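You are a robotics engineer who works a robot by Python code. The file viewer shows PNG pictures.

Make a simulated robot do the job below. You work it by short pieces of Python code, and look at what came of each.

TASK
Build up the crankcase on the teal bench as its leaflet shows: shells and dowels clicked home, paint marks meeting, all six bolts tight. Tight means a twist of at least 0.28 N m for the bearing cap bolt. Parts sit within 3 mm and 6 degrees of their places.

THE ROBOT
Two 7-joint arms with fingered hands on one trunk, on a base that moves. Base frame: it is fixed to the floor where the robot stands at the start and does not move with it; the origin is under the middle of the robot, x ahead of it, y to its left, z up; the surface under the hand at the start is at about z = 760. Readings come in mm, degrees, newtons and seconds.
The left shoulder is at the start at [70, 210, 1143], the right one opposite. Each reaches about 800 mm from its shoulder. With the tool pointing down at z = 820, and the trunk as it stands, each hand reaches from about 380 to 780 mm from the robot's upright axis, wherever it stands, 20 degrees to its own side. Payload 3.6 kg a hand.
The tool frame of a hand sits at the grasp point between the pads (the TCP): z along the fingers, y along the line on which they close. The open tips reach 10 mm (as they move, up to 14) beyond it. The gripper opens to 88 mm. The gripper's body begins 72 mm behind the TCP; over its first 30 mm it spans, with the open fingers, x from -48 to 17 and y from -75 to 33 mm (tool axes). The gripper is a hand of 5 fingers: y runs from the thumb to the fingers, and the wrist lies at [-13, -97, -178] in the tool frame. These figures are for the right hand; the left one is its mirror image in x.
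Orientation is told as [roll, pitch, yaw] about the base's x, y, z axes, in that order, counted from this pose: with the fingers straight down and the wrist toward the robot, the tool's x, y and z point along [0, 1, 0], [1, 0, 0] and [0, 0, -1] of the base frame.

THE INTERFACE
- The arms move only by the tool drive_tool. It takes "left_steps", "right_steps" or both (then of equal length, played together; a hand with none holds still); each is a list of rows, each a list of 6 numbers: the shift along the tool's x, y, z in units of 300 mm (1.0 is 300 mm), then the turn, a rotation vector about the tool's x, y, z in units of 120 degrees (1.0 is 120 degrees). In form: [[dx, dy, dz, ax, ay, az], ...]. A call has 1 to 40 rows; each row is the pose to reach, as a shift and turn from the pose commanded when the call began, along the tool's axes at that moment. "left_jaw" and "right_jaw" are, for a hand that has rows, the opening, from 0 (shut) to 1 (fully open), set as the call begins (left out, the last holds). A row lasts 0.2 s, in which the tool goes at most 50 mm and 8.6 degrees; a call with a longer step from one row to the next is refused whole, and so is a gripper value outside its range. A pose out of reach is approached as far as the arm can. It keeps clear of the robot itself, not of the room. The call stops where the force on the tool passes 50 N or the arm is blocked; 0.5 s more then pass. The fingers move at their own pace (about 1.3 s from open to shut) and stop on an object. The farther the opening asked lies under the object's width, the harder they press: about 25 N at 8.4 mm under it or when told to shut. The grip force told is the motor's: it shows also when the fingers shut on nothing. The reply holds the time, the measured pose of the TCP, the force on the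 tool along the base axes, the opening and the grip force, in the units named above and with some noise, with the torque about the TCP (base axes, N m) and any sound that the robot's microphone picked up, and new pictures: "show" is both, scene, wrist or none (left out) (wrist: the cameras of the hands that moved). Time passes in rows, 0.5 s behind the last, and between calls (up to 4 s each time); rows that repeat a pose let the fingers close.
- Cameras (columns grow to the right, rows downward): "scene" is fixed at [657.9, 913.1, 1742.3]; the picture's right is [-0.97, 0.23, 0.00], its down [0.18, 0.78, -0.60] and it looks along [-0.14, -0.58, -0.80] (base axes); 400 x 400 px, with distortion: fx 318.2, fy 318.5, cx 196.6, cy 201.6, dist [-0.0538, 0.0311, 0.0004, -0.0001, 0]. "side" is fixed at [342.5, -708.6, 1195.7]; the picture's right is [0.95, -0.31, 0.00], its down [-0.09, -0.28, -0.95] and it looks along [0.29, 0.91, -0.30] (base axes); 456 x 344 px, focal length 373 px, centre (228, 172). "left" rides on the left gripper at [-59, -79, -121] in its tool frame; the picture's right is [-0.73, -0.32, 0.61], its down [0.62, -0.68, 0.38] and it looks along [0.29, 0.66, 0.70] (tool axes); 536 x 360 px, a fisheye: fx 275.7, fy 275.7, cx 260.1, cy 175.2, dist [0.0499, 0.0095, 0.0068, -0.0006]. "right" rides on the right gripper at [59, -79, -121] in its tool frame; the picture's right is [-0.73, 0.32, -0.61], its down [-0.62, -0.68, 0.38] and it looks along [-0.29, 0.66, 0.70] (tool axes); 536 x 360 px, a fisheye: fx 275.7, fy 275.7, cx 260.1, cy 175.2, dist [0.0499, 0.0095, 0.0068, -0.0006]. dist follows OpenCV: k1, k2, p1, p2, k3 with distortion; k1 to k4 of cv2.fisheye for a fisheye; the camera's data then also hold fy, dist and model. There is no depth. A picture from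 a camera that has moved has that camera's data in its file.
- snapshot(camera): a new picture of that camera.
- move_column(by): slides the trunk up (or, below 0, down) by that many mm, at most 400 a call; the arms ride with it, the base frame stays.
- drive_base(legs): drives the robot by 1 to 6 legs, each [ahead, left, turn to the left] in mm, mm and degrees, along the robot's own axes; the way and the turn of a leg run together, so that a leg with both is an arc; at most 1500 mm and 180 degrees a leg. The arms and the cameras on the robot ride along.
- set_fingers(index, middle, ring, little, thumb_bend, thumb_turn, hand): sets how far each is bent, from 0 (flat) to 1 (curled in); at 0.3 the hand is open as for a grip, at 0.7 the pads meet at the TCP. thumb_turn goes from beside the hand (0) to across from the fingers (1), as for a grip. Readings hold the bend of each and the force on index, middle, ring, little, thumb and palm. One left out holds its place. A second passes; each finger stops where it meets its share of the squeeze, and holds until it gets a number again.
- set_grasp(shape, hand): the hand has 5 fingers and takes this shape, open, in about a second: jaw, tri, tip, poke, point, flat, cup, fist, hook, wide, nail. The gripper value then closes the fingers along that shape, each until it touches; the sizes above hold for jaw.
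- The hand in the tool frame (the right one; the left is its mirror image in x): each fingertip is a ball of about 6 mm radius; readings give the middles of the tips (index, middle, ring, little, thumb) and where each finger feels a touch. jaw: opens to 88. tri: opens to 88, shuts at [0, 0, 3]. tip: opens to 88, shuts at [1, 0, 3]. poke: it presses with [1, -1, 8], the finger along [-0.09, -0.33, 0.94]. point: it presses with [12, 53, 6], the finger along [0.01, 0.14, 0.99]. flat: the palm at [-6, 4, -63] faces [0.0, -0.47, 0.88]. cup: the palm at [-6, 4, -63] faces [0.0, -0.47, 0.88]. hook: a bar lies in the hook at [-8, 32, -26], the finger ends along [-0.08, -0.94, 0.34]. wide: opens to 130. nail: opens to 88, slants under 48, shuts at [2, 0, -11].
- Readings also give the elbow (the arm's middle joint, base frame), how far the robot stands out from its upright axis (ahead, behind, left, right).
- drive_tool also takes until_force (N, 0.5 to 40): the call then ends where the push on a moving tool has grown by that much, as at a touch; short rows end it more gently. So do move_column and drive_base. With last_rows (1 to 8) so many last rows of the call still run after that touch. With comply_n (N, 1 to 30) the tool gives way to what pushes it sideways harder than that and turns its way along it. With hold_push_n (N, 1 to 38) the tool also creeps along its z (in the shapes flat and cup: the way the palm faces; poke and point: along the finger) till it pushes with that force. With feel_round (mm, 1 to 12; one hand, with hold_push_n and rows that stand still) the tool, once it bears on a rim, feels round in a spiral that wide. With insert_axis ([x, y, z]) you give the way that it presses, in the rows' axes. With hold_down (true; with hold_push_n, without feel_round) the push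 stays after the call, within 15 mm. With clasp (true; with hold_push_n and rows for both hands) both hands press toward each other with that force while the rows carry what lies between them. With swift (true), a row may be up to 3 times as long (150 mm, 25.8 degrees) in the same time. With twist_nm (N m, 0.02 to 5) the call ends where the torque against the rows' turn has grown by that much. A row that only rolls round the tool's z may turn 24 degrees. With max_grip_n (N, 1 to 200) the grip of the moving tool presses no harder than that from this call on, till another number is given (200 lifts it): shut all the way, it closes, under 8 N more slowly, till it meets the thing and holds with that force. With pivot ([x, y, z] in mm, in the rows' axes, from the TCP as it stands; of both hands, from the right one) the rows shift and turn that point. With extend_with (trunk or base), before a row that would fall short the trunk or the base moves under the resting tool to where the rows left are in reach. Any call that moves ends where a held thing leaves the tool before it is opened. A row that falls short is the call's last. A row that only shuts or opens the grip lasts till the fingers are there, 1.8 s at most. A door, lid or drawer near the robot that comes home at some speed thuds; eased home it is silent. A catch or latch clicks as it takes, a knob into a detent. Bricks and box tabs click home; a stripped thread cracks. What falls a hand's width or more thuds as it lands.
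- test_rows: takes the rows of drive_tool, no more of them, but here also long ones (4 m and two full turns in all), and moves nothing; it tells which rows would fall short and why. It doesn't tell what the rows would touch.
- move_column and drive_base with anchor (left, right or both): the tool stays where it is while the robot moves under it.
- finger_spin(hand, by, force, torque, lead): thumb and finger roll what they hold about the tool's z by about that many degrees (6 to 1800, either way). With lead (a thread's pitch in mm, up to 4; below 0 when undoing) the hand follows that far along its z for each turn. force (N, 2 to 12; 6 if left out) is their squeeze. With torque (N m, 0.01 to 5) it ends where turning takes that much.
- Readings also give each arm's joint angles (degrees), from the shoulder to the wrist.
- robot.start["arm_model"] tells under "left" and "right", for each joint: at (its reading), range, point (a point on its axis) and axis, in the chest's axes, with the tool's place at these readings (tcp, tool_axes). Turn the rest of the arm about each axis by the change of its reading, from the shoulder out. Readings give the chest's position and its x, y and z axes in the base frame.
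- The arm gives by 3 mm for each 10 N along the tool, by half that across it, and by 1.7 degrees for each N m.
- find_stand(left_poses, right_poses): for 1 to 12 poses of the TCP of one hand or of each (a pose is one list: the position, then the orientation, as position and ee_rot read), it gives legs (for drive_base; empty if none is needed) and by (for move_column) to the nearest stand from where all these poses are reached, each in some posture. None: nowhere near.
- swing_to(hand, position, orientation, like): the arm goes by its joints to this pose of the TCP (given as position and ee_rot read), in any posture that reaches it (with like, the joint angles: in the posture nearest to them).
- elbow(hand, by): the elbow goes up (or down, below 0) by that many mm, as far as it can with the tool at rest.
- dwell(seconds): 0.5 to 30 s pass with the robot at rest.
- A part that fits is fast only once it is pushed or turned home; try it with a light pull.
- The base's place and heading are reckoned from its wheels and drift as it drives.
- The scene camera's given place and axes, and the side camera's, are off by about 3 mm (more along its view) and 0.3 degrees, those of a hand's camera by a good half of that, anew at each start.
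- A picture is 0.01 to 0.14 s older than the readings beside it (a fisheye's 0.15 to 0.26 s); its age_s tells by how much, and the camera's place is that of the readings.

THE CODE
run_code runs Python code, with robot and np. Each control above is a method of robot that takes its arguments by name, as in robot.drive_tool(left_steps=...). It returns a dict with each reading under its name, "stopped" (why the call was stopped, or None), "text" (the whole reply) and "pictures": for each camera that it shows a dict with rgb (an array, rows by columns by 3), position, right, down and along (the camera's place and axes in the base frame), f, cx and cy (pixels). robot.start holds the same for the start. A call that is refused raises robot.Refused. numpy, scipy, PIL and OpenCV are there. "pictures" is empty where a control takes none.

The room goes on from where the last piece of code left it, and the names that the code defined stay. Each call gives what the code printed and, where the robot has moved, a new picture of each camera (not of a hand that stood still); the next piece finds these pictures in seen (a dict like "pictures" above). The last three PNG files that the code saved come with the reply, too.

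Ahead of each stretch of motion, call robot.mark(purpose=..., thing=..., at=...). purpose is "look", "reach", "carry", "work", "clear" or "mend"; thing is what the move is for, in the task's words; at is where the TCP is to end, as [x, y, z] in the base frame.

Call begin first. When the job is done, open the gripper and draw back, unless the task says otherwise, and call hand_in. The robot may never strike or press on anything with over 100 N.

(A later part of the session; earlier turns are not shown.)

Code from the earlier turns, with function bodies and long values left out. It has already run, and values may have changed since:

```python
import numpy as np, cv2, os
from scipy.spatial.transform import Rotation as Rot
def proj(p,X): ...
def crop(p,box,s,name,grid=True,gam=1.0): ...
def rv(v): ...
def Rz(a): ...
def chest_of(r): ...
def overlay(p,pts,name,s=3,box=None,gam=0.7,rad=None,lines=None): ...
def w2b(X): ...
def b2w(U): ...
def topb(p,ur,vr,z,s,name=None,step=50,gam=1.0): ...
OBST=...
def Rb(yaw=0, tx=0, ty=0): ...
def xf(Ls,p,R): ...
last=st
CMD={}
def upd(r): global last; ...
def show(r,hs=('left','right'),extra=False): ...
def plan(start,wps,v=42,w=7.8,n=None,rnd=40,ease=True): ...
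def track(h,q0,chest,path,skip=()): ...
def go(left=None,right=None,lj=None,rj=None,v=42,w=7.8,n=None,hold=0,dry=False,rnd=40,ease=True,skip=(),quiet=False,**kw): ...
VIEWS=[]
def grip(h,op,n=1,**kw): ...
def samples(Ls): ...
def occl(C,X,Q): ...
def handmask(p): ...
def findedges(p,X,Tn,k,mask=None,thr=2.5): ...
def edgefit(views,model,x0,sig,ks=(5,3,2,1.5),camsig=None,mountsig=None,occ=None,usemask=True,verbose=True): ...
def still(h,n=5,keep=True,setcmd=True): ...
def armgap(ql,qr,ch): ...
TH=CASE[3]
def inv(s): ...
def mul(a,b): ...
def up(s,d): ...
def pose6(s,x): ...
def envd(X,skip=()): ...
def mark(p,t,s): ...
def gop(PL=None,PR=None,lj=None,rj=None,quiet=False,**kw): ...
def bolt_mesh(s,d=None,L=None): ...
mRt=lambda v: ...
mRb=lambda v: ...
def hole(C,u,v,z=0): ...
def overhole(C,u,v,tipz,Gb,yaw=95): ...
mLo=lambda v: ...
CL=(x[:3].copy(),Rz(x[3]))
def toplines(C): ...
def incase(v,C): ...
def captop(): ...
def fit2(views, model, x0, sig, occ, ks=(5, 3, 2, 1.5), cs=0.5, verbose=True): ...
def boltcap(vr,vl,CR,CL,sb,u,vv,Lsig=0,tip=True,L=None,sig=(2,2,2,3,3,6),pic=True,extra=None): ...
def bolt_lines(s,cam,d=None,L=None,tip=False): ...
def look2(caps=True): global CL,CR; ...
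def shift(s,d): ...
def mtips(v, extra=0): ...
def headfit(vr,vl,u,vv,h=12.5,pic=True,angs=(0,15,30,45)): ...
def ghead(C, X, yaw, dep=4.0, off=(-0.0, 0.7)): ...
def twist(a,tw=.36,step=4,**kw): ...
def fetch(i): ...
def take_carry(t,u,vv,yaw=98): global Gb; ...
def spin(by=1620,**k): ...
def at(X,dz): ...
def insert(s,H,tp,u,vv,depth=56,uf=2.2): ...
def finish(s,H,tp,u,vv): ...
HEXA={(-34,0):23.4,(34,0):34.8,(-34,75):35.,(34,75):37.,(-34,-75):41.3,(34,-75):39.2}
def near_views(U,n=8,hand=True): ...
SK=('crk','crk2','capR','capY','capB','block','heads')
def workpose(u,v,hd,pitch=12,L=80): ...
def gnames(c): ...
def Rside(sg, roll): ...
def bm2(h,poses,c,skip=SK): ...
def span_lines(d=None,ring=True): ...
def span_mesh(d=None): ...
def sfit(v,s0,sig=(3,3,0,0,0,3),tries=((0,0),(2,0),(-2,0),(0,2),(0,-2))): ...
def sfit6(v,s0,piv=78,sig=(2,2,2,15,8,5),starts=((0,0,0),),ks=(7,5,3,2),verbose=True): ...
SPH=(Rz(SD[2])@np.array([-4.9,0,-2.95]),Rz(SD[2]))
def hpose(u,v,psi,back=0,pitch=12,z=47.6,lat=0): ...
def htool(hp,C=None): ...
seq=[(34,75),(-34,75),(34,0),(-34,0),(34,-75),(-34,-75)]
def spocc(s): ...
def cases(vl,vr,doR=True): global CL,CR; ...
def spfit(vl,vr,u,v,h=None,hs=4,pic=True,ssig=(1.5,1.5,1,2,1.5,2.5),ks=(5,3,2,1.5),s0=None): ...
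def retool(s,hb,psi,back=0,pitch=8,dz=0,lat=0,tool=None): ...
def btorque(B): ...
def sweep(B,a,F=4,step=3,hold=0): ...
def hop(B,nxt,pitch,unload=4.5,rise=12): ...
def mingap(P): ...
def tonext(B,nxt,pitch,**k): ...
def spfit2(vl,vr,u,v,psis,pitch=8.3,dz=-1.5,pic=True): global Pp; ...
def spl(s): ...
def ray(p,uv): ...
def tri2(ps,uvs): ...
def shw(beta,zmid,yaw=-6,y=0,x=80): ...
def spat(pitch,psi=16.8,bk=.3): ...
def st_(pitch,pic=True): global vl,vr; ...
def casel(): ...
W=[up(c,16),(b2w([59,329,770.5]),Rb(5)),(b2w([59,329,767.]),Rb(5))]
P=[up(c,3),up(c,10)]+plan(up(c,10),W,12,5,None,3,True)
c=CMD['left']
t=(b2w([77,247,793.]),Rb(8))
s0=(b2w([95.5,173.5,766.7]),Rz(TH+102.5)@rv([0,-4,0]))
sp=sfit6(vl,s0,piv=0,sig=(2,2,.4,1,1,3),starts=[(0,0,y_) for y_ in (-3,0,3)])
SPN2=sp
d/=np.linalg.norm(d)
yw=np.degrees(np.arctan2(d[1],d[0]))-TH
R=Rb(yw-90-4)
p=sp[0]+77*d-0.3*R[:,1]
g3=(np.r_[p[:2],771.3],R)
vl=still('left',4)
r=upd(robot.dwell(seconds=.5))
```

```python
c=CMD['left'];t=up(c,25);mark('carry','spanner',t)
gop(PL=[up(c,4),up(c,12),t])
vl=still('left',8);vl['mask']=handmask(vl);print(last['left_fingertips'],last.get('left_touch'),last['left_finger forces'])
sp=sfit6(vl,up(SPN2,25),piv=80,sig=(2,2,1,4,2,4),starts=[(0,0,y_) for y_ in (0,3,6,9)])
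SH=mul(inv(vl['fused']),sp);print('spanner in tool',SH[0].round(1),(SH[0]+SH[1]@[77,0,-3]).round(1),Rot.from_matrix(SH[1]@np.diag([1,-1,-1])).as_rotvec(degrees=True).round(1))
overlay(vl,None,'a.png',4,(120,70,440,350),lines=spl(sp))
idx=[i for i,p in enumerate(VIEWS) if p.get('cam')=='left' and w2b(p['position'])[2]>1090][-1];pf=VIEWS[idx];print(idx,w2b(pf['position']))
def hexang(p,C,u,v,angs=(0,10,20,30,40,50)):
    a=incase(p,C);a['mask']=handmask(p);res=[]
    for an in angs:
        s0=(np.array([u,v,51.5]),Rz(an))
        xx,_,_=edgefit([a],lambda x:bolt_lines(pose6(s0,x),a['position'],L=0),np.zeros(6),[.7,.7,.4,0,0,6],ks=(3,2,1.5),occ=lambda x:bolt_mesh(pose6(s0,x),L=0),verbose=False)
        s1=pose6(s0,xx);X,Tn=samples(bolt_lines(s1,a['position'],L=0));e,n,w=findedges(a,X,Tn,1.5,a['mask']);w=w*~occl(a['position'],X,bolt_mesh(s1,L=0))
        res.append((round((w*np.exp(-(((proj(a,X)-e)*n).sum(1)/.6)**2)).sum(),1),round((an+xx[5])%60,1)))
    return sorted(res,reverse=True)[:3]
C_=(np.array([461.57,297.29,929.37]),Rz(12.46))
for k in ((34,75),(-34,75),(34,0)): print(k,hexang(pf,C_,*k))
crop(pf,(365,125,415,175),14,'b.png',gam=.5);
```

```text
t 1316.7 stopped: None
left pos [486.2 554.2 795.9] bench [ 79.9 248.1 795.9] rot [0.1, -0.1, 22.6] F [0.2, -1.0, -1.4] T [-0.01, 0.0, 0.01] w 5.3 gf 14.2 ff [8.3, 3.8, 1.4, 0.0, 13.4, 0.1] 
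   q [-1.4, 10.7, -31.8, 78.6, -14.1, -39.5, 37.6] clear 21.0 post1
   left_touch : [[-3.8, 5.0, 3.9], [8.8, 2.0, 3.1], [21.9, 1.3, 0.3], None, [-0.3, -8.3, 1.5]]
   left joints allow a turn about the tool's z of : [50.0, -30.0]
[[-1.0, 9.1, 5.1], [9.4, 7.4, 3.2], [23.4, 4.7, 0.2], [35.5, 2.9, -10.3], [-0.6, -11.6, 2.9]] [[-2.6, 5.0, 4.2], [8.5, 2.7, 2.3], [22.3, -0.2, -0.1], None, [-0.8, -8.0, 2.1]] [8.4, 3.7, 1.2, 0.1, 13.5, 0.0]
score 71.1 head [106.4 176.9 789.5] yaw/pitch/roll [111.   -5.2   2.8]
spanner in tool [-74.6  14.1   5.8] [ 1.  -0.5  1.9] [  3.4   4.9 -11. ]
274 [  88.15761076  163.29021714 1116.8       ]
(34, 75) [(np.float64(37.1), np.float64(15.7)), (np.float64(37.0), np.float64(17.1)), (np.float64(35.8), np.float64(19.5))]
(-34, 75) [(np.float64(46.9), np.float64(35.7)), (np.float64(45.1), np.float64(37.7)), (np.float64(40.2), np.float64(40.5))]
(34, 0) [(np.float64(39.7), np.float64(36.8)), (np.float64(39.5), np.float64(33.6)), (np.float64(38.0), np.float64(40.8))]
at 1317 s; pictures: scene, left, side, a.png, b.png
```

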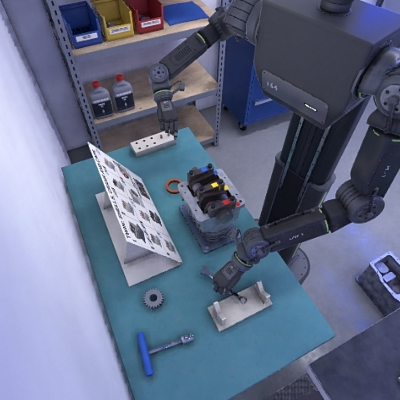

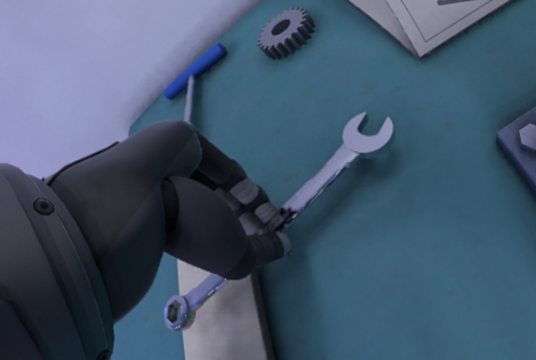

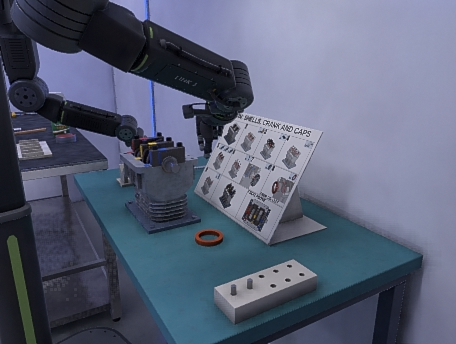

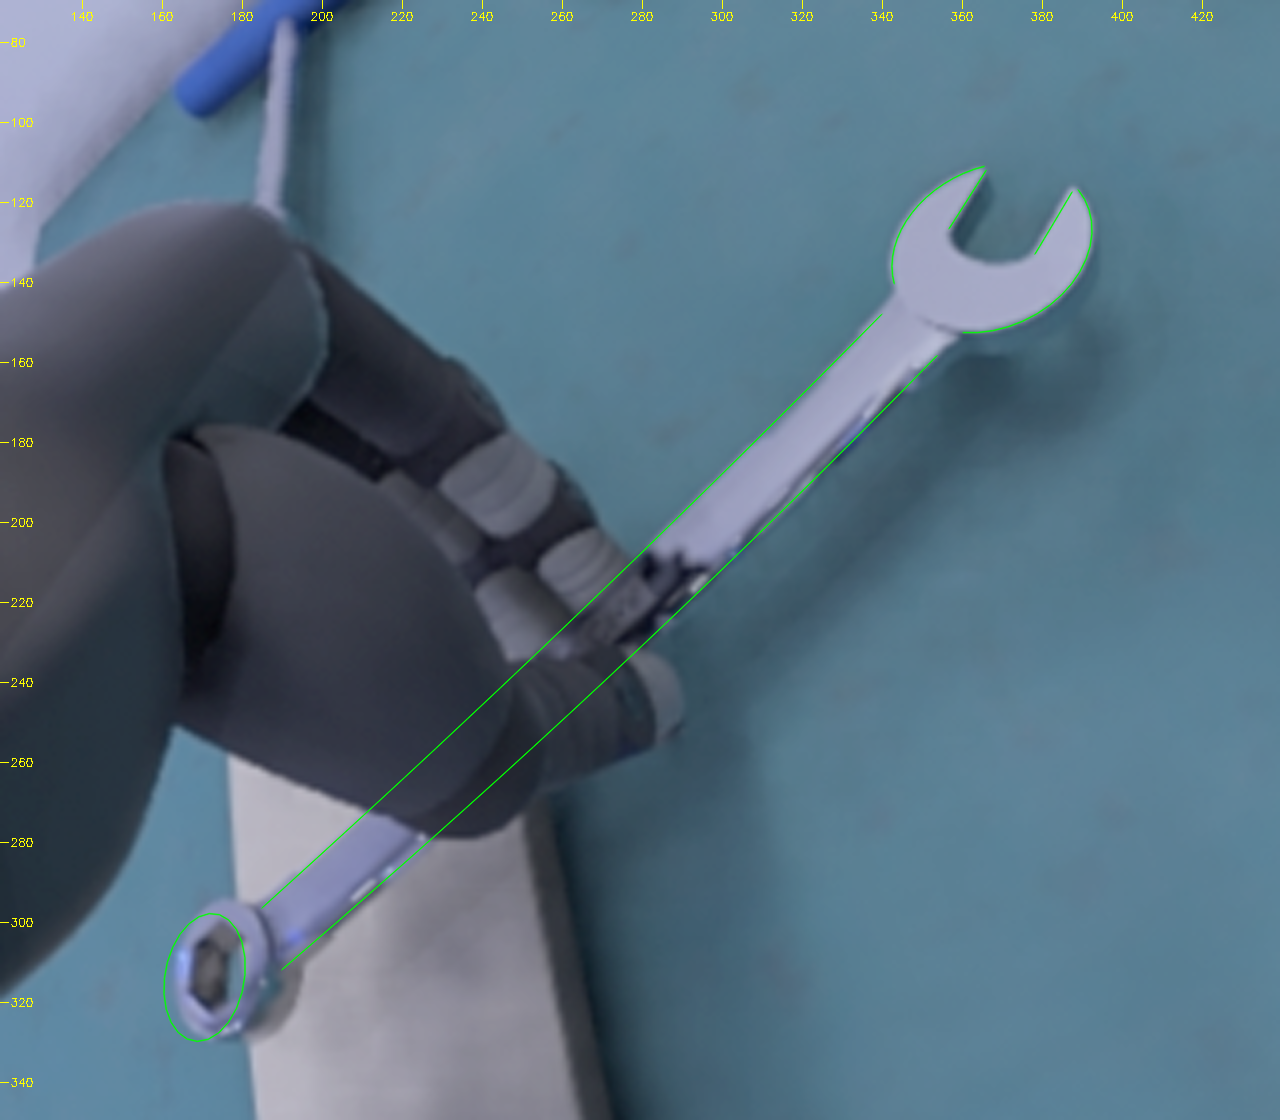

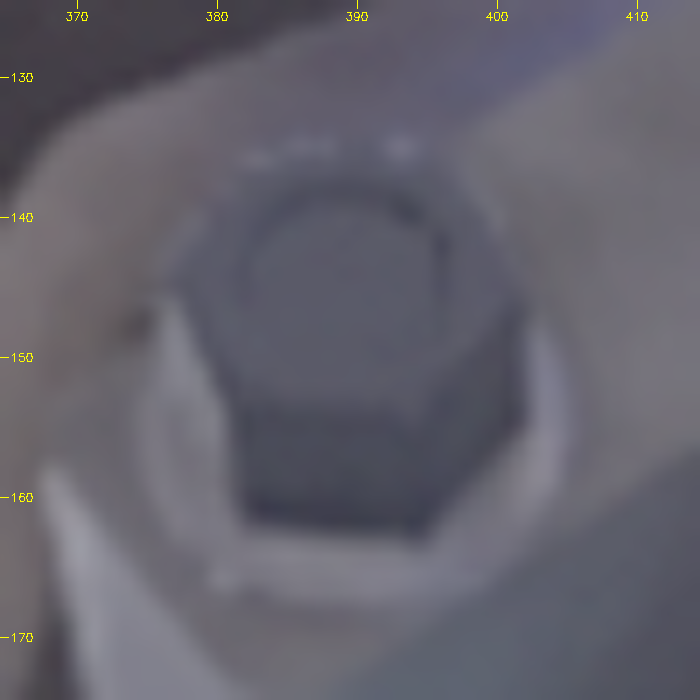

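```python
HEXA[(34,75)]=16.5;HEXA[(-34,75)]=36;HEXA[(34,0)]=35.5
ch=chest_of(last);q=np.array(last['left_joint angles'])
pre=htool(hpose(34,75,16.5,22,8,z=48.6));print(w2b(pre[0]))
W=[(b2w([78,245,870]),Rb(0)),(b2w([105,205,1000]),Rb(-60)),(up(pre,14)[0]+Rz(TH)@[4,30,0],pre[1]),pre]
go(left=W,dry=True,skip=SK,v=36,w=7,rnd=40)
path=plan(CMD['left'],W,36,7,None,40,True);qq=track('left',q,ch,path,SK)['q'];cur=pre
def spclear(P):
    g=1e9
    for t in P:
        s=mul(t,SH);X=np.array([[x,0,-3] for x in range(-5,170,10)])@s[1].T+s[0];D=envd(X,('cradle',));k=min((k for k in D if k!='bench'),key=lambda k:D[k].min())
        if D[k].min()<g: g=D[k].min();kk=k
    return round(g),kk
print(spclear(path[:-2]))
for u,v in seq:
    h=HEXA[(u,v)];pt=8 if u>0 else 12
    P=[htool(hpose(u,v,h,20,pt)),htool(hpose(u,v,h,0,pt))]+[htool(hpose(u,v,a,0,pt)) for a in np.linspace(h,1,6)[1:]]+[htool(hpose(u,v,5,20,pt))]
    pp=plan(cur,[up(cur,10),up(P[0],10)]+P,20,7,None,0,False);cur=P[-1]
    t=track('left',qq,ch,pp,SK);qq=t['q'];print((u,v),t,round(armgap(qq,np.array(last['right_joint angles']),ch)))
```

```text
[135.2256023   88.27237436 993.88652048]
left 19 {'worst': (23, 'post1', 0), 'jm': 10, 'err': np.float64(0.1), 'q': array([ 45.,  13., -65.,  79.,  77., -70., -65.])}
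every row is in reach
left fingertips at the last pose, as now bent (base frame): [[572.0, 401.0, 991.0], [583.0, 403.0, 992.0], [596.0, 406.0, 996.0], [609.0, 409.0, 1007.0], [571.0, 422.0, 993.0]]
(31, 'heads')
(34, 75) {'worst': (83, 'case', 3), 'jm': 6, 'err': np.float64(0.3), 'q': array([ 48.,   8., -68.,  72.,  82., -74., -76.])} 263
(-34, 75) {'worst': (85, 'case', 6), 'jm': 8, 'err': np.float64(0.5), 'q': array([ 43.,  18., -72.,  96.,  74., -70., -63.])} 242
(34, 0) {'worst': (82, 'case', 6), 'jm': 9, 'err': np.float64(0.3), 'q': array([ 49.,  -3., -71.,  64.,  79., -71., -72.])} 194
(-34, 0) {'worst': (85, 'case', 6), 'jm': 10, 'err': np.float64(0.4), 'q': array([ 44.,   7., -77.,  89.,  70., -67., -57.])} 169
(34, -75) {'worst': (82, 'case', 6), 'jm': 7, 'err': np.float64(0.4), 'q': array([ 50., -16., -74.,  50.,  78., -67., -72.])} 127
(-34, -75) {'worst': (85, 'case', 7), 'jm': 11, 'err': np.float64(0.4), 'q': array([ 48.,  -5., -83.,  79.,  70., -62., -53.])} 95
at 1317 s; pictures: scene, side
```

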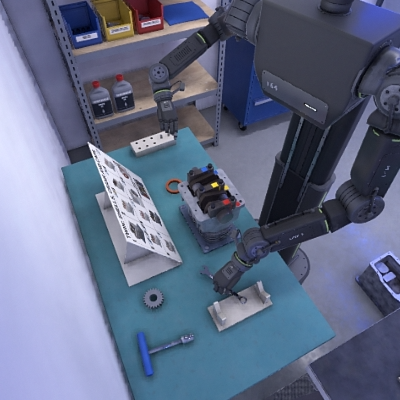

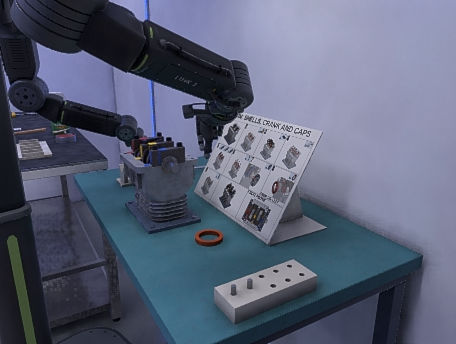

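```python
mark('carry','spanner',pre)
go(left=W,v=36,w=7,rnd=40,max_grip_n=12.5)
vl=still('left',8);vr=still('right',8);cases(vl,vr);print(last['left_fingertips'],last.get('left_touch'),last['left_finger forces'])
s,hb,hx,vs=spfit(vl,vr,34,75,ssig=(1.5,1.5,1,3,1.5,3.5),ks=(7,5,3,2,1.5))
```

```text
t 1321.6 stopped: None
left pos [574.4 411.2 994.5] bench [135.3  89.6 994.5] rot [2.9, -0.5, -86.0] F [0.5, 0.3, -1.3] T [0.0, -0.01, -0.03] w 5.6 gf 12.7 ff [7.2, 2.9, 2.3, 0.0, 12.4, 0.0] 
   q [45.6, 13.6, -67.2, 80.3, 77.6, -68.8, -63.6] clear 87.0 heads
   left_touch : [[-6.3, 5.3, 2.9], [7.5, 2.7, 3.1], [23.1, 2.3, 1.1], None, [0.3, -8.3, 2.3]]
   left joints allow a turn about the tool's z of : [80.0, -110.0]
CL [461.63 297.27 930.35  12.4 ]
CR [460.27 297.94 928.38  12.81]
[[-5.5, 8.4, 4.6], [9.4, 7.4, 3.2], [23.3, 4.5, 0.7], [35.5, 2.9, -10.3], [-0.8, -12.2, 1.7]] [[-7.4, 4.7, 4.1], [7.5, 3.1, 4.0], [23.4, 1.3, -0.4], None, [-0.1, -7.8, 2.5]] [7.6, 2.4, 2.1, 0.1, 12.1, 0.0]
bolt [33.74 74.9  51.71] hex 18.6 | slot 16.7 pitch 8.8 roll 1.5 back 25.69 lat 1.94 dz -2.22 inhand [ 2.8  2.  -1.3  1.6 -0.3  0.1]
at 1322 s; pictures: scene, left, side, a.png
```

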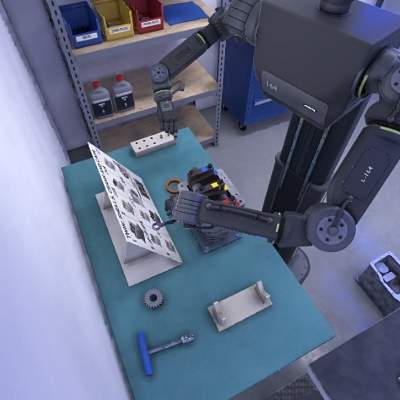

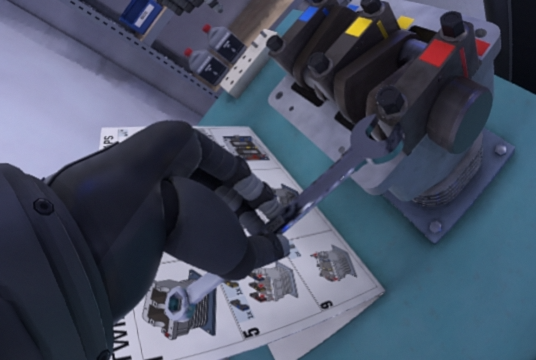

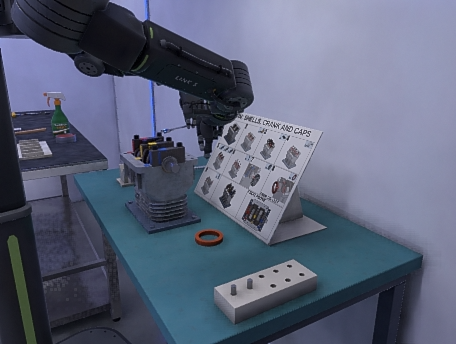

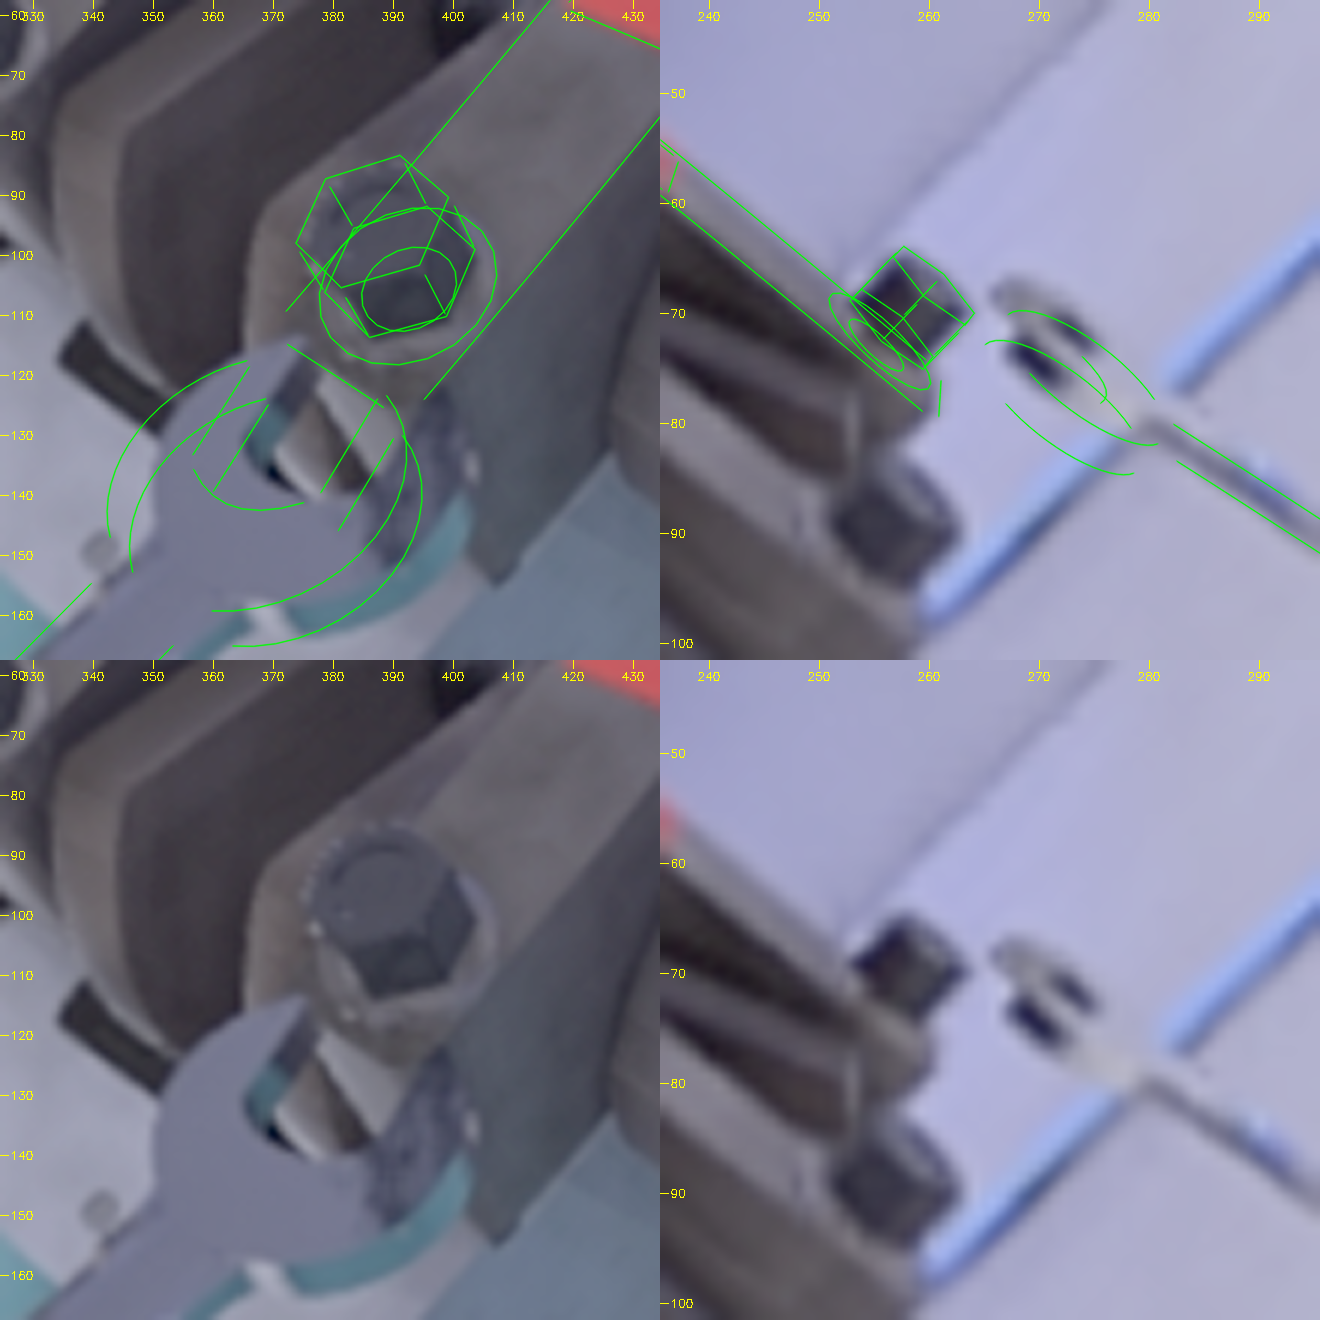

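```python
def inhand(vl,starts=((0,0,0),(0,0,-3),(0,0,3)),xs=(0,),sig=(1.5,1.5,.8,2.5,1.2,3),ks=(7,5,3,2)):
    global SH
    vl['mask']=handmask(vl);best=None
    for dx in xs:
        s0=mul(vl['fused'],SH);s0=(s0[0]+dx*s0[1][:,0],s0[1])
        s1=sfit6(vl,s0,piv=77,sig=sig,starts=starts,ks=ks,verbose=False)
        X,Tn=samples(xf(span_lines(),*s1));e,n,w=findedges(vl,X,Tn,1.5,vl['mask']);w=w*~occl(vl['position'],X,spocc(s1));sc=(w*np.exp(-(((proj(vl,X)-e)*n).sum(1)/.6)**2)).sum()
        if best is None or sc>best[0]: best=(sc,s1)
    SH=mul(inv(vl['fused']),best[1]);print('in hand: score',round(best[0],1),SH[0].round(1),(SH[0]+SH[1]@[77,0,-3]).round(1),Rot.from_matrix(SH[1]@np.diag([1,-1,-1])).as_rotvec(degrees=True).round(1))
inhand(vl,starts=((0,0,0),(0,0,-3),(0,0,-5)),xs=(0,-2))
s,hb,hx,vs=spfit(vl,vr,34,75,ssig=(1,1,1,2,1.2,1.5),ks=(4,3,2,1.5))
```

```text
in hand: score 75.9 [-76.1   7.    4. ] [ 0.4 -1.9  1.7] [ 1.9  3.8 -6.7]
bolt [33.88 75.07 51.65] hex 18.5 | slot 12.5 pitch 6.8 roll -1.2 back 22.89 lat 9.63 dz 1.73 inhand [ 0.   0.1 -0.2 -0.4 -0.2  0.2]
at 1322 s; pictures: a.png
```

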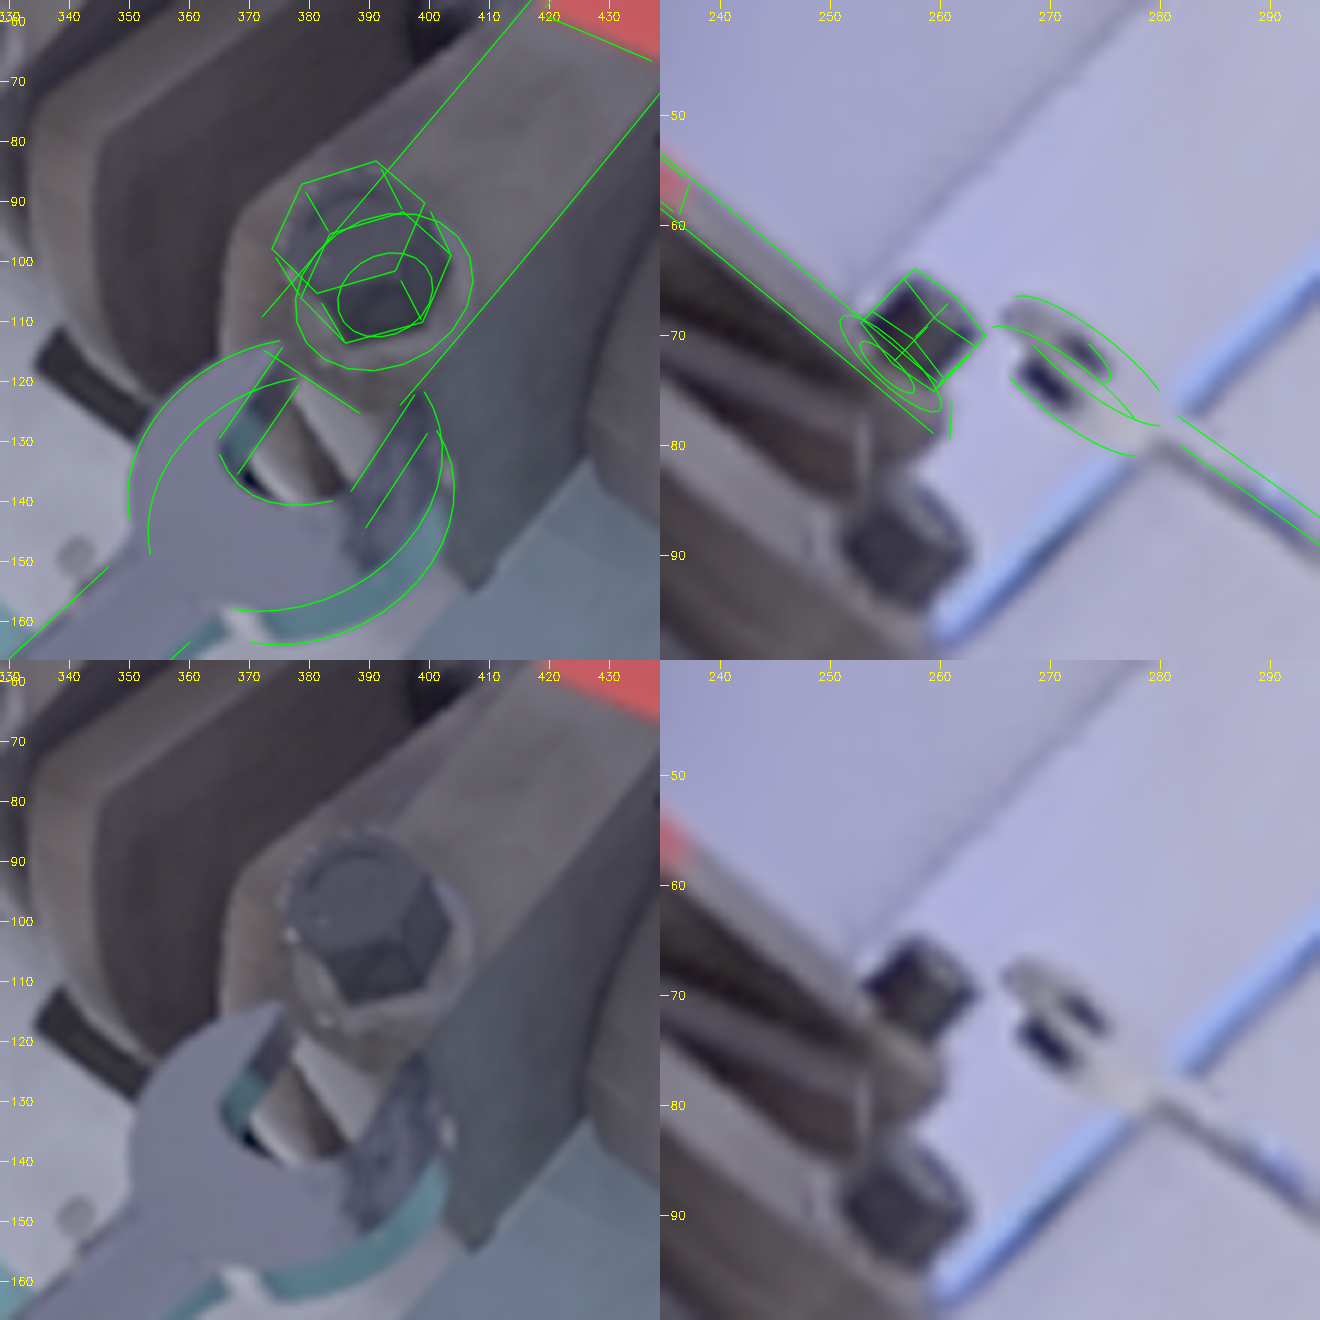

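```python
HEXA[(34,75)]=17.5
def aim(s,hb,psi,b,pitch,dz=-.5,lat=0): return retool(s,hb,psi,b,pitch,dz,lat,tool=CMD['left'])
t=aim(s,hb,17.5,18.5,7);mark('carry','spanner',t)
gop(PL=plan(CMD['left'],[t],6,3,None,0,False),quiet=True)
def see(u,v,**k):
    global vl,vr
    vl=still('left',8);vr=still('right',8);cases(vl,vr,False);inhand(vl)
    return spfit(vl,vr,u,v,ssig=(1,1,1,2,1.2,1.5),ks=(4,3,2,1.5),**k)
s,hb,hx,vs=see(34,75)
```

```text
CL [462.39 297.47 930.38  12.45]
in hand: score 69.9 [-76.2   9.9   5.1] [-0.  -1.7  1.8] [ 2.3  4.5 -8.7]
bolt [33.8  75.06 51.73] hex 17.7 | slot 19.1 pitch 7.6 roll -0.1 back 16.52 lat -3.22 dz -2.46 inhand [-0.1 -0.5 -0.8 -0.5  0.  -0.1]
at 1324 s; pictures: scene, left, side, a.png
```

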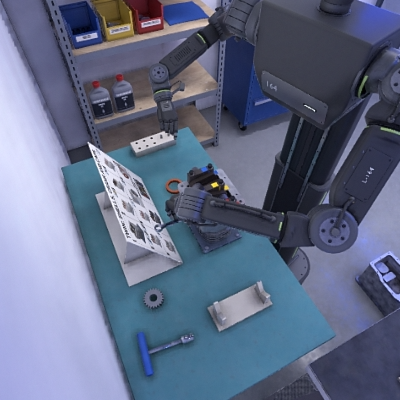

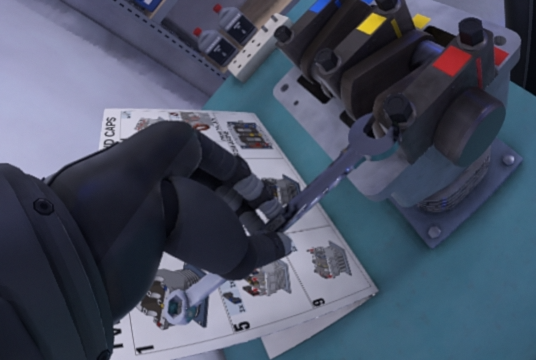

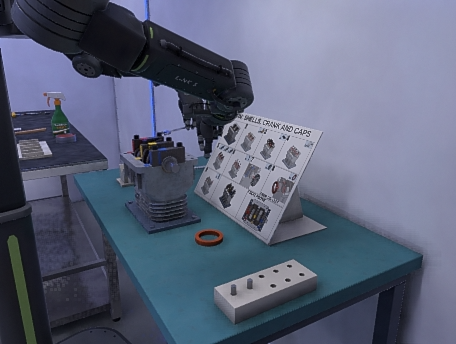

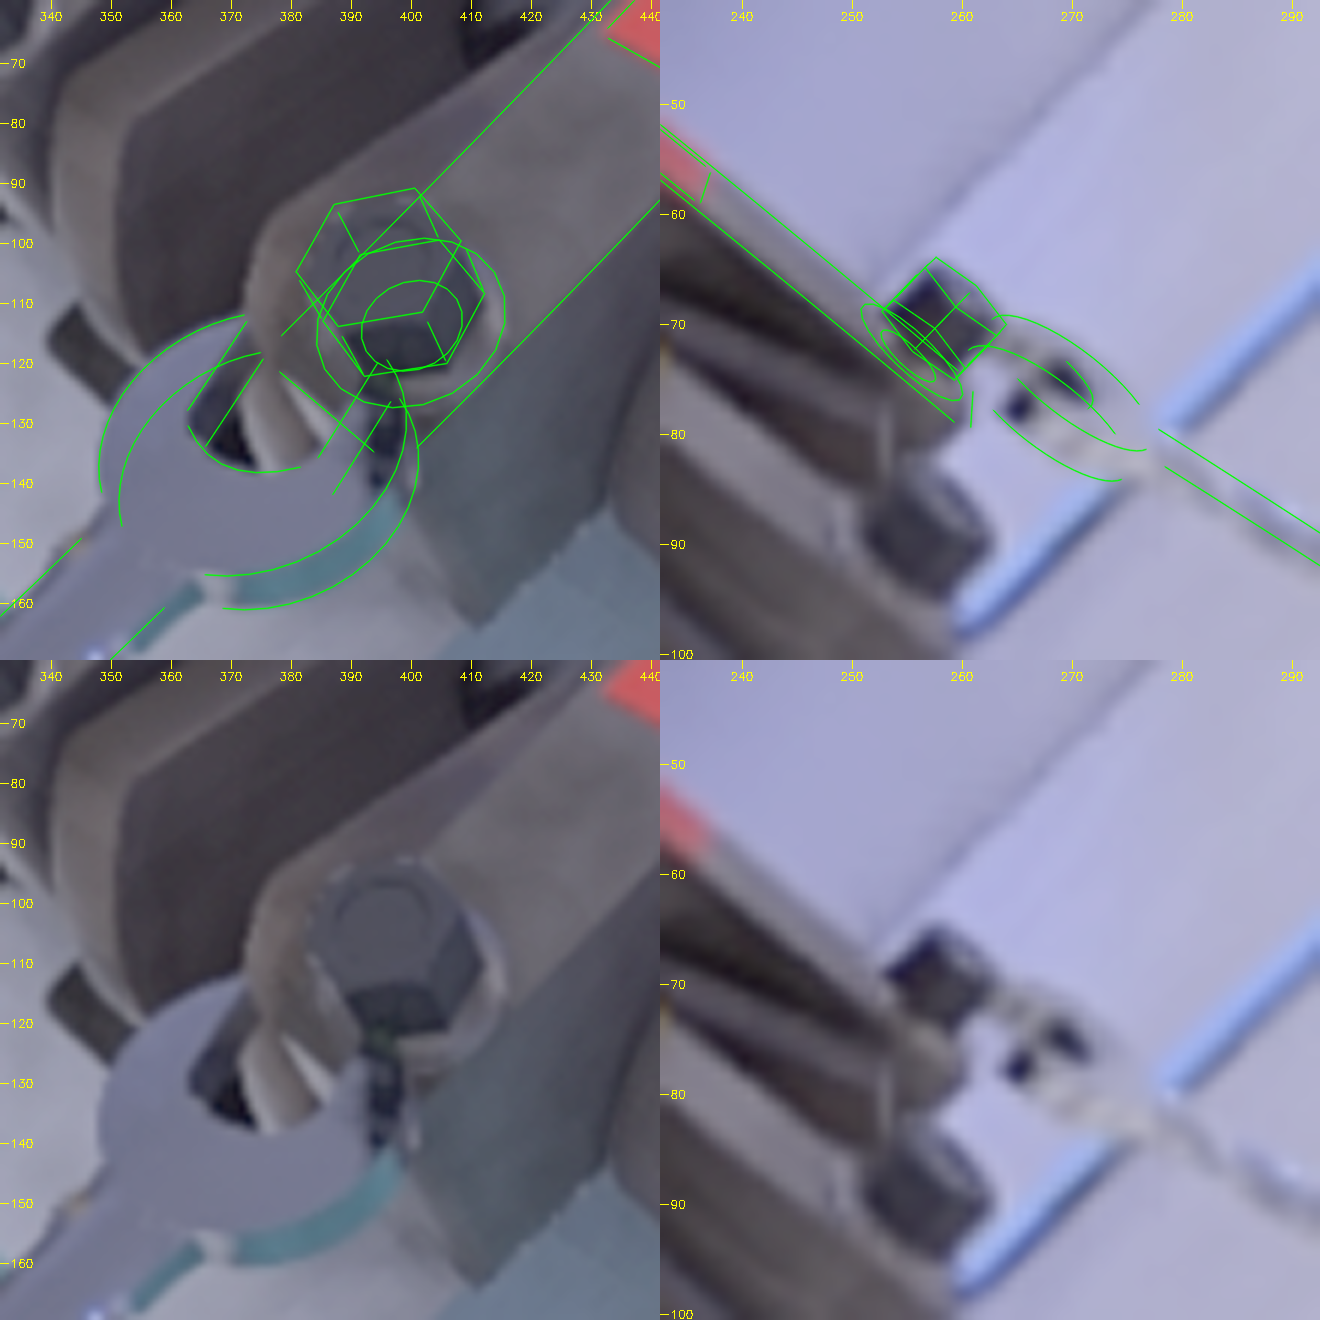

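```python
for k in range(4):
    r=upd(robot.dwell(seconds=.7));r['_dw']=True
    vl=still('left',3,keep=False);inhand(vl,starts=((0,0,0),(0,0,-2),(0,0,2)));print('   ',r['left_fingertips'],r['left_finger forces'],r['left_finger_force'])
```

```text
in hand: score 73.9 [-76.2  10.1   5.5] [-0.1 -1.6  1.8] [ 2.2  4.8 -8.7]
    [[-5.5, 8.4, 4.6], [9.4, 7.4, 3.2], [23.3, 4.5, 0.7], [35.5, 2.9, -10.3], [-0.8, -12.2, 1.7]] [7.6, 2.5, 2.0, 0.0, 12.3, 0.1] 12.2
in hand: score 73.1 [-76.2  10.1   5.5] [-0.1 -1.5  1.9] [ 2.1  4.8 -8.7]
    [[-5.5, 8.4, 4.6], [9.4, 7.4, 3.2], [23.3, 4.5, 0.7], [35.5, 2.9, -10.3], [-0.8, -12.2, 1.7]] [7.7, 2.5, 2.1, 0.0, 12.3, 0.0] 12.4
in hand: score 72.6 [-75.4  11.3   5.9] [ 0.5 -1.5  1.9] [ 2.2  5.  -9.5]
    [[-3.0, 8.6, 3.8], [9.4, 7.4, 3.2], [23.3, 4.5, 0.7], [35.5, 2.9, -10.3], [0.3, -11.6, 2.0]] [7.6, 2.6, 2.0, 0.1, 12.3, 0.1] 12.2
in hand: score 72.1 [-75.4  11.3   5.9] [ 0.5 -1.2  1.8] [ 2.2  5.1 -9.4]
    [[-3.0, 8.6, 3.8], [9.4, 7.4, 3.2], [23.3, 4.5, 0.7], [35.5, 2.9, -10.3], [0.3, -11.6, 2.0]] [7.7, 2.7, 2.1, 0.1, 12.4, 0.0] 12.6
at 1326 s; pictures: scene, side
```

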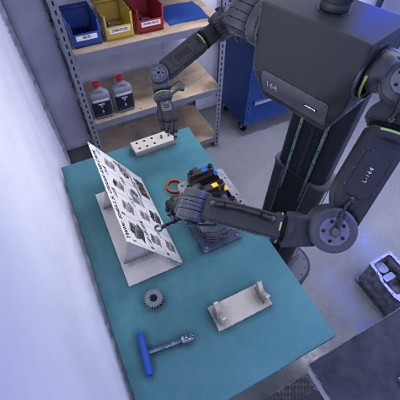

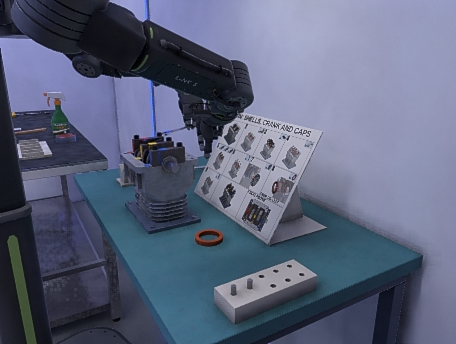

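```python
s,hb,hx,vs=see(34,75,pic=False)
t=aim(s,hb,17.5,21,7);gop(PL=plan(CMD['left'],[t],6,3,None,0,False),quiet=True,max_grip_n=10)
for k in range(4):
    r=upd(robot.dwell(seconds=.7));r['_dw']=True
    vl=still('left',3,keep=False);inhand(vl,starts=((0,0,0),(0,0,-3),(0,0,3)));print('   ',r['left_fingertips'],r['left_finger forces'],r['left_finger_force'])
```

```text
CL [462.25 297.47 930.24  12.42]
in hand: score 73.6 [-75.4  11.2   5.8] [ 0.5 -1.3  1.9] [ 2.4  5.  -9.4]
bolt [33.88 75.1  51.75] hex 18.6 | slot 19.6 pitch 7.9 roll 0.5 back 16.88 lat -4.52 dz -2.58 inhand [ 0.1 -0.3 -0.6  0.2  0.3 -0.3]
in hand: score 73.9 [-75.5   9.5   4.3] [ 0.7 -1.9  1.7] [ 1.   4.1 -8.5]
    [[-4.6, 7.2, 3.0], [9.4, 8.3, 4.0], [22.5, 4.6, 1.3], [35.5, 2.9, -10.3], [-0.1, -11.8, 2.8]] [6.5, 1.8, 2.3, 0.1, 10.4, 0.1] 9.9
in hand: score 72.0 [-75.4  10.    4.3] [ 0.7 -1.8  1.7] [ 1.1  4.1 -8.7]
    [[-4.6, 7.2, 3.0], [9.4, 8.3, 4.0], [22.5, 4.6, 1.3], [35.5, 2.9, -10.3], [-0.1, -11.8, 2.8]] [6.5, 1.8, 2.1, 0.1, 10.4, 0.0] 9.9
in hand: score 73.2 [-75.4   9.9   4.2] [ 0.8 -1.5  1.7] [ 1.4  4.  -8.5]
    [[-4.6, 7.2, 3.0], [9.4, 8.3, 4.0], [22.5, 4.6, 1.3], [35.5, 2.9, -10.3], [-0.1, -11.8, 2.8]] [6.4, 1.7, 2.1, 0.0, 10.4, 0.0] 9.8
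in hand: score 73.2 [-75.4   9.9   4.2] [ 0.8 -1.4  1.9] [ 1.3  3.9 -8.5]
    [[-4.6, 7.2, 3.0], [9.4, 8.3, 4.0], [22.5, 4.6, 1.3], [35.5, 2.9, -10.3], [-0.1, -11.8, 2.8]] [6.5, 1.7, 2.2, 0.0, 10.4, 0.0] 10.1
at 1330 s; pictures: scene, side
```

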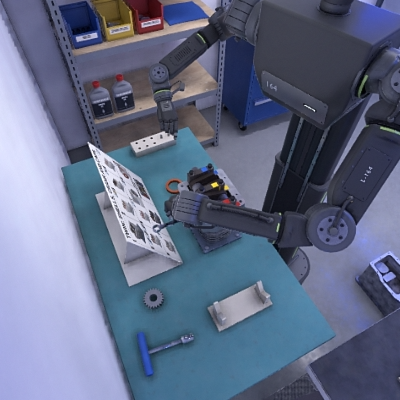

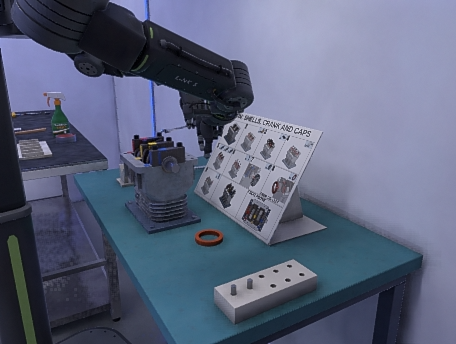

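```python
s,hb,hx,vs=see(34,75,pic=False)
def slideon(s,hb,psi,pitch,dz=-.3,lat=0,end=.5):
    tool0=CMD['left'];P=[retool(s,hb,psi,b,pitch,dz,lat,tool=tool0) for b in (18,15.5,12,8.5,5,2,end)]
    mark('work','bearing cap bolt',P[-1]);r=gop(PL=P,until_force=2.5,quiet=True);print('slide:',r['stopped'],r['left_force']);return r
slideon(s,hb,18,7)
s2,hb2,hx2,vs=see(34,75);print(last['left_mean force'],last['left_finger forces'])
```

```text
CL [461.18 297.41 929.54  12.39]
in hand: score 73.1 [-75.4   9.9   4.2] [ 0.7 -1.6  2. ] [ 1.2  3.9 -8.6]
bolt [33.9  75.08 51.76] hex 19.2 | slot 17.2 pitch 5.6 roll -1.3 back 21.48 lat 0.93 dz 2.23 inhand [ 0.  -0.2 -0.5 -0.5 -0.1  0. ]
slide: None [1.8, 0.5, -0.9]
CL [461.35 297.34 929.92  12.46]
in hand: score 68.6 [-75.    8.8   4.4] [ 1.2 -2.2  1.8] [ 0.1  4.2 -8.2]
bolt [33.8  75.13 51.69] hex 17.7 | slot 17.8 pitch 7.6 roll -1.8 back 1.08 lat 0.16 dz -0.59 inhand [-0.2 -0.2 -0.2 -0.9 -0.7  0.3]
[1.91, 0.17, -0.82] [5.5, 2.0, 2.5, 0.0, 9.5, 0.0]
at 1333 s; pictures: scene, left, side, a.png
```

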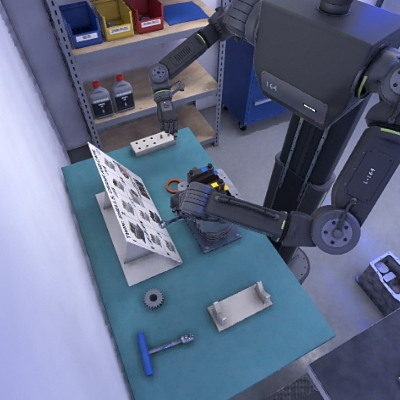

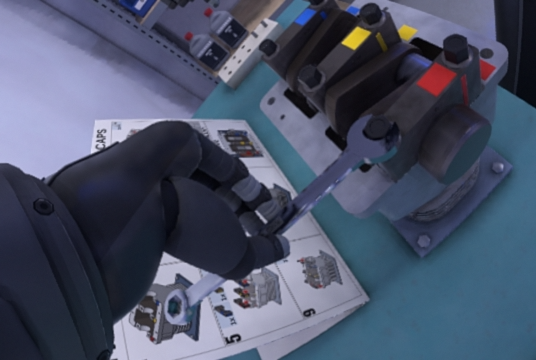

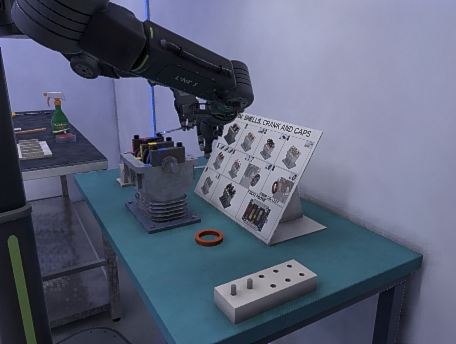

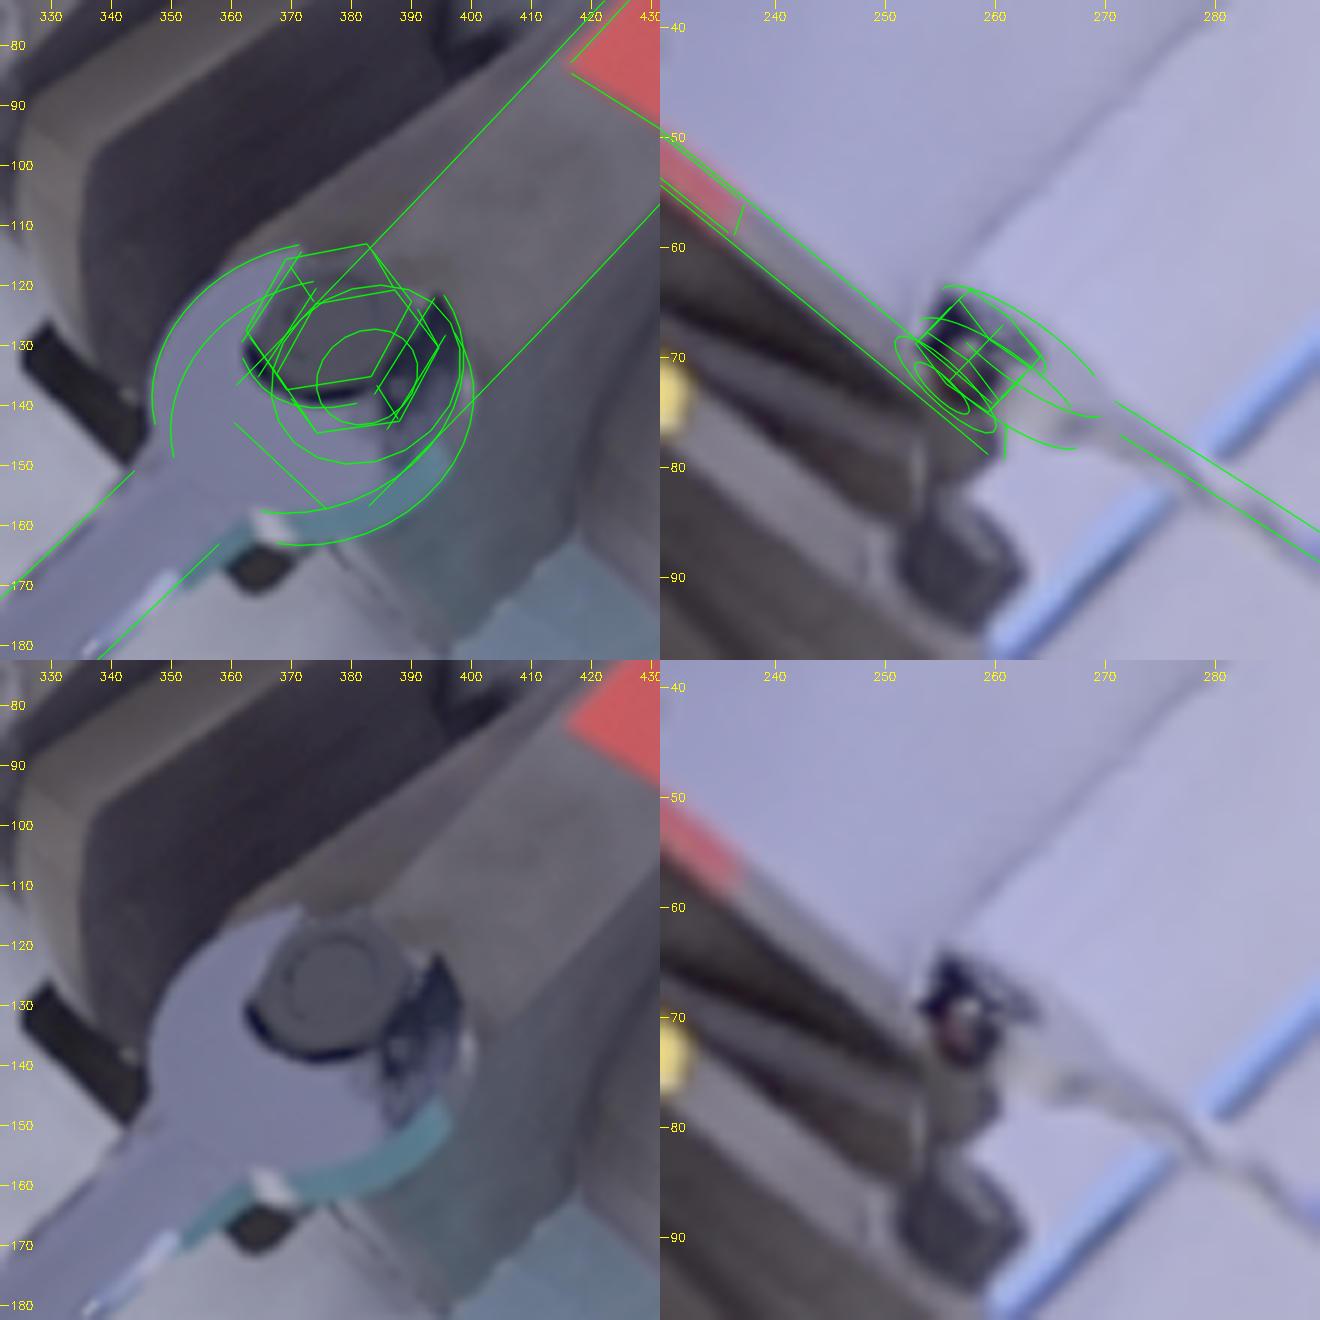

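```python
B=CL[0]+CL[1]@hb2[0]
def slotax(): return mul(mul(CMD['left'],SH),SPH)[1][:,0]
c0=CMD['left'];ax=slotax();mark('work','spanner',(c0[0]+4*ax,c0[1]))
r=gop(PL=[(c0[0]+k*ax,c0[1]) for k in (1,2,3,4,4,4)],until_force=5,quiet=True);print(r['stopped'],r.get('left_mean force'),r['left_force'],ax.round(2))
s3,hb3,hx3,vs=see(34,75);print(last['left_mean force'],last['left_finger forces'])
```

```text
None [-3.0, -1.78, -1.49] [-4.1, -1.8, -0.6] [0.86 0.5  0.12]
CL [461.8  297.93 930.1   12.48]
in hand: score 74.0 [-76.6   9.5   4.4] [-0.4 -1.7  1.8] [ 0.4  4.1 -8.4]
bolt [33.87 75.12 51.66] hex 18.1 | slot 18.0 pitch 7.8 roll -1.1 back 1.38 lat 0.33 dz -0.29 inhand [-0.1 -0.  -0.1 -0.4 -0.7  0.4]
[-3.5, -1.52, -1.06] [5.6, 1.8, 2.2, 0.0, 9.2, 0.0]
at 1335 s; pictures: scene, side, a.png
```

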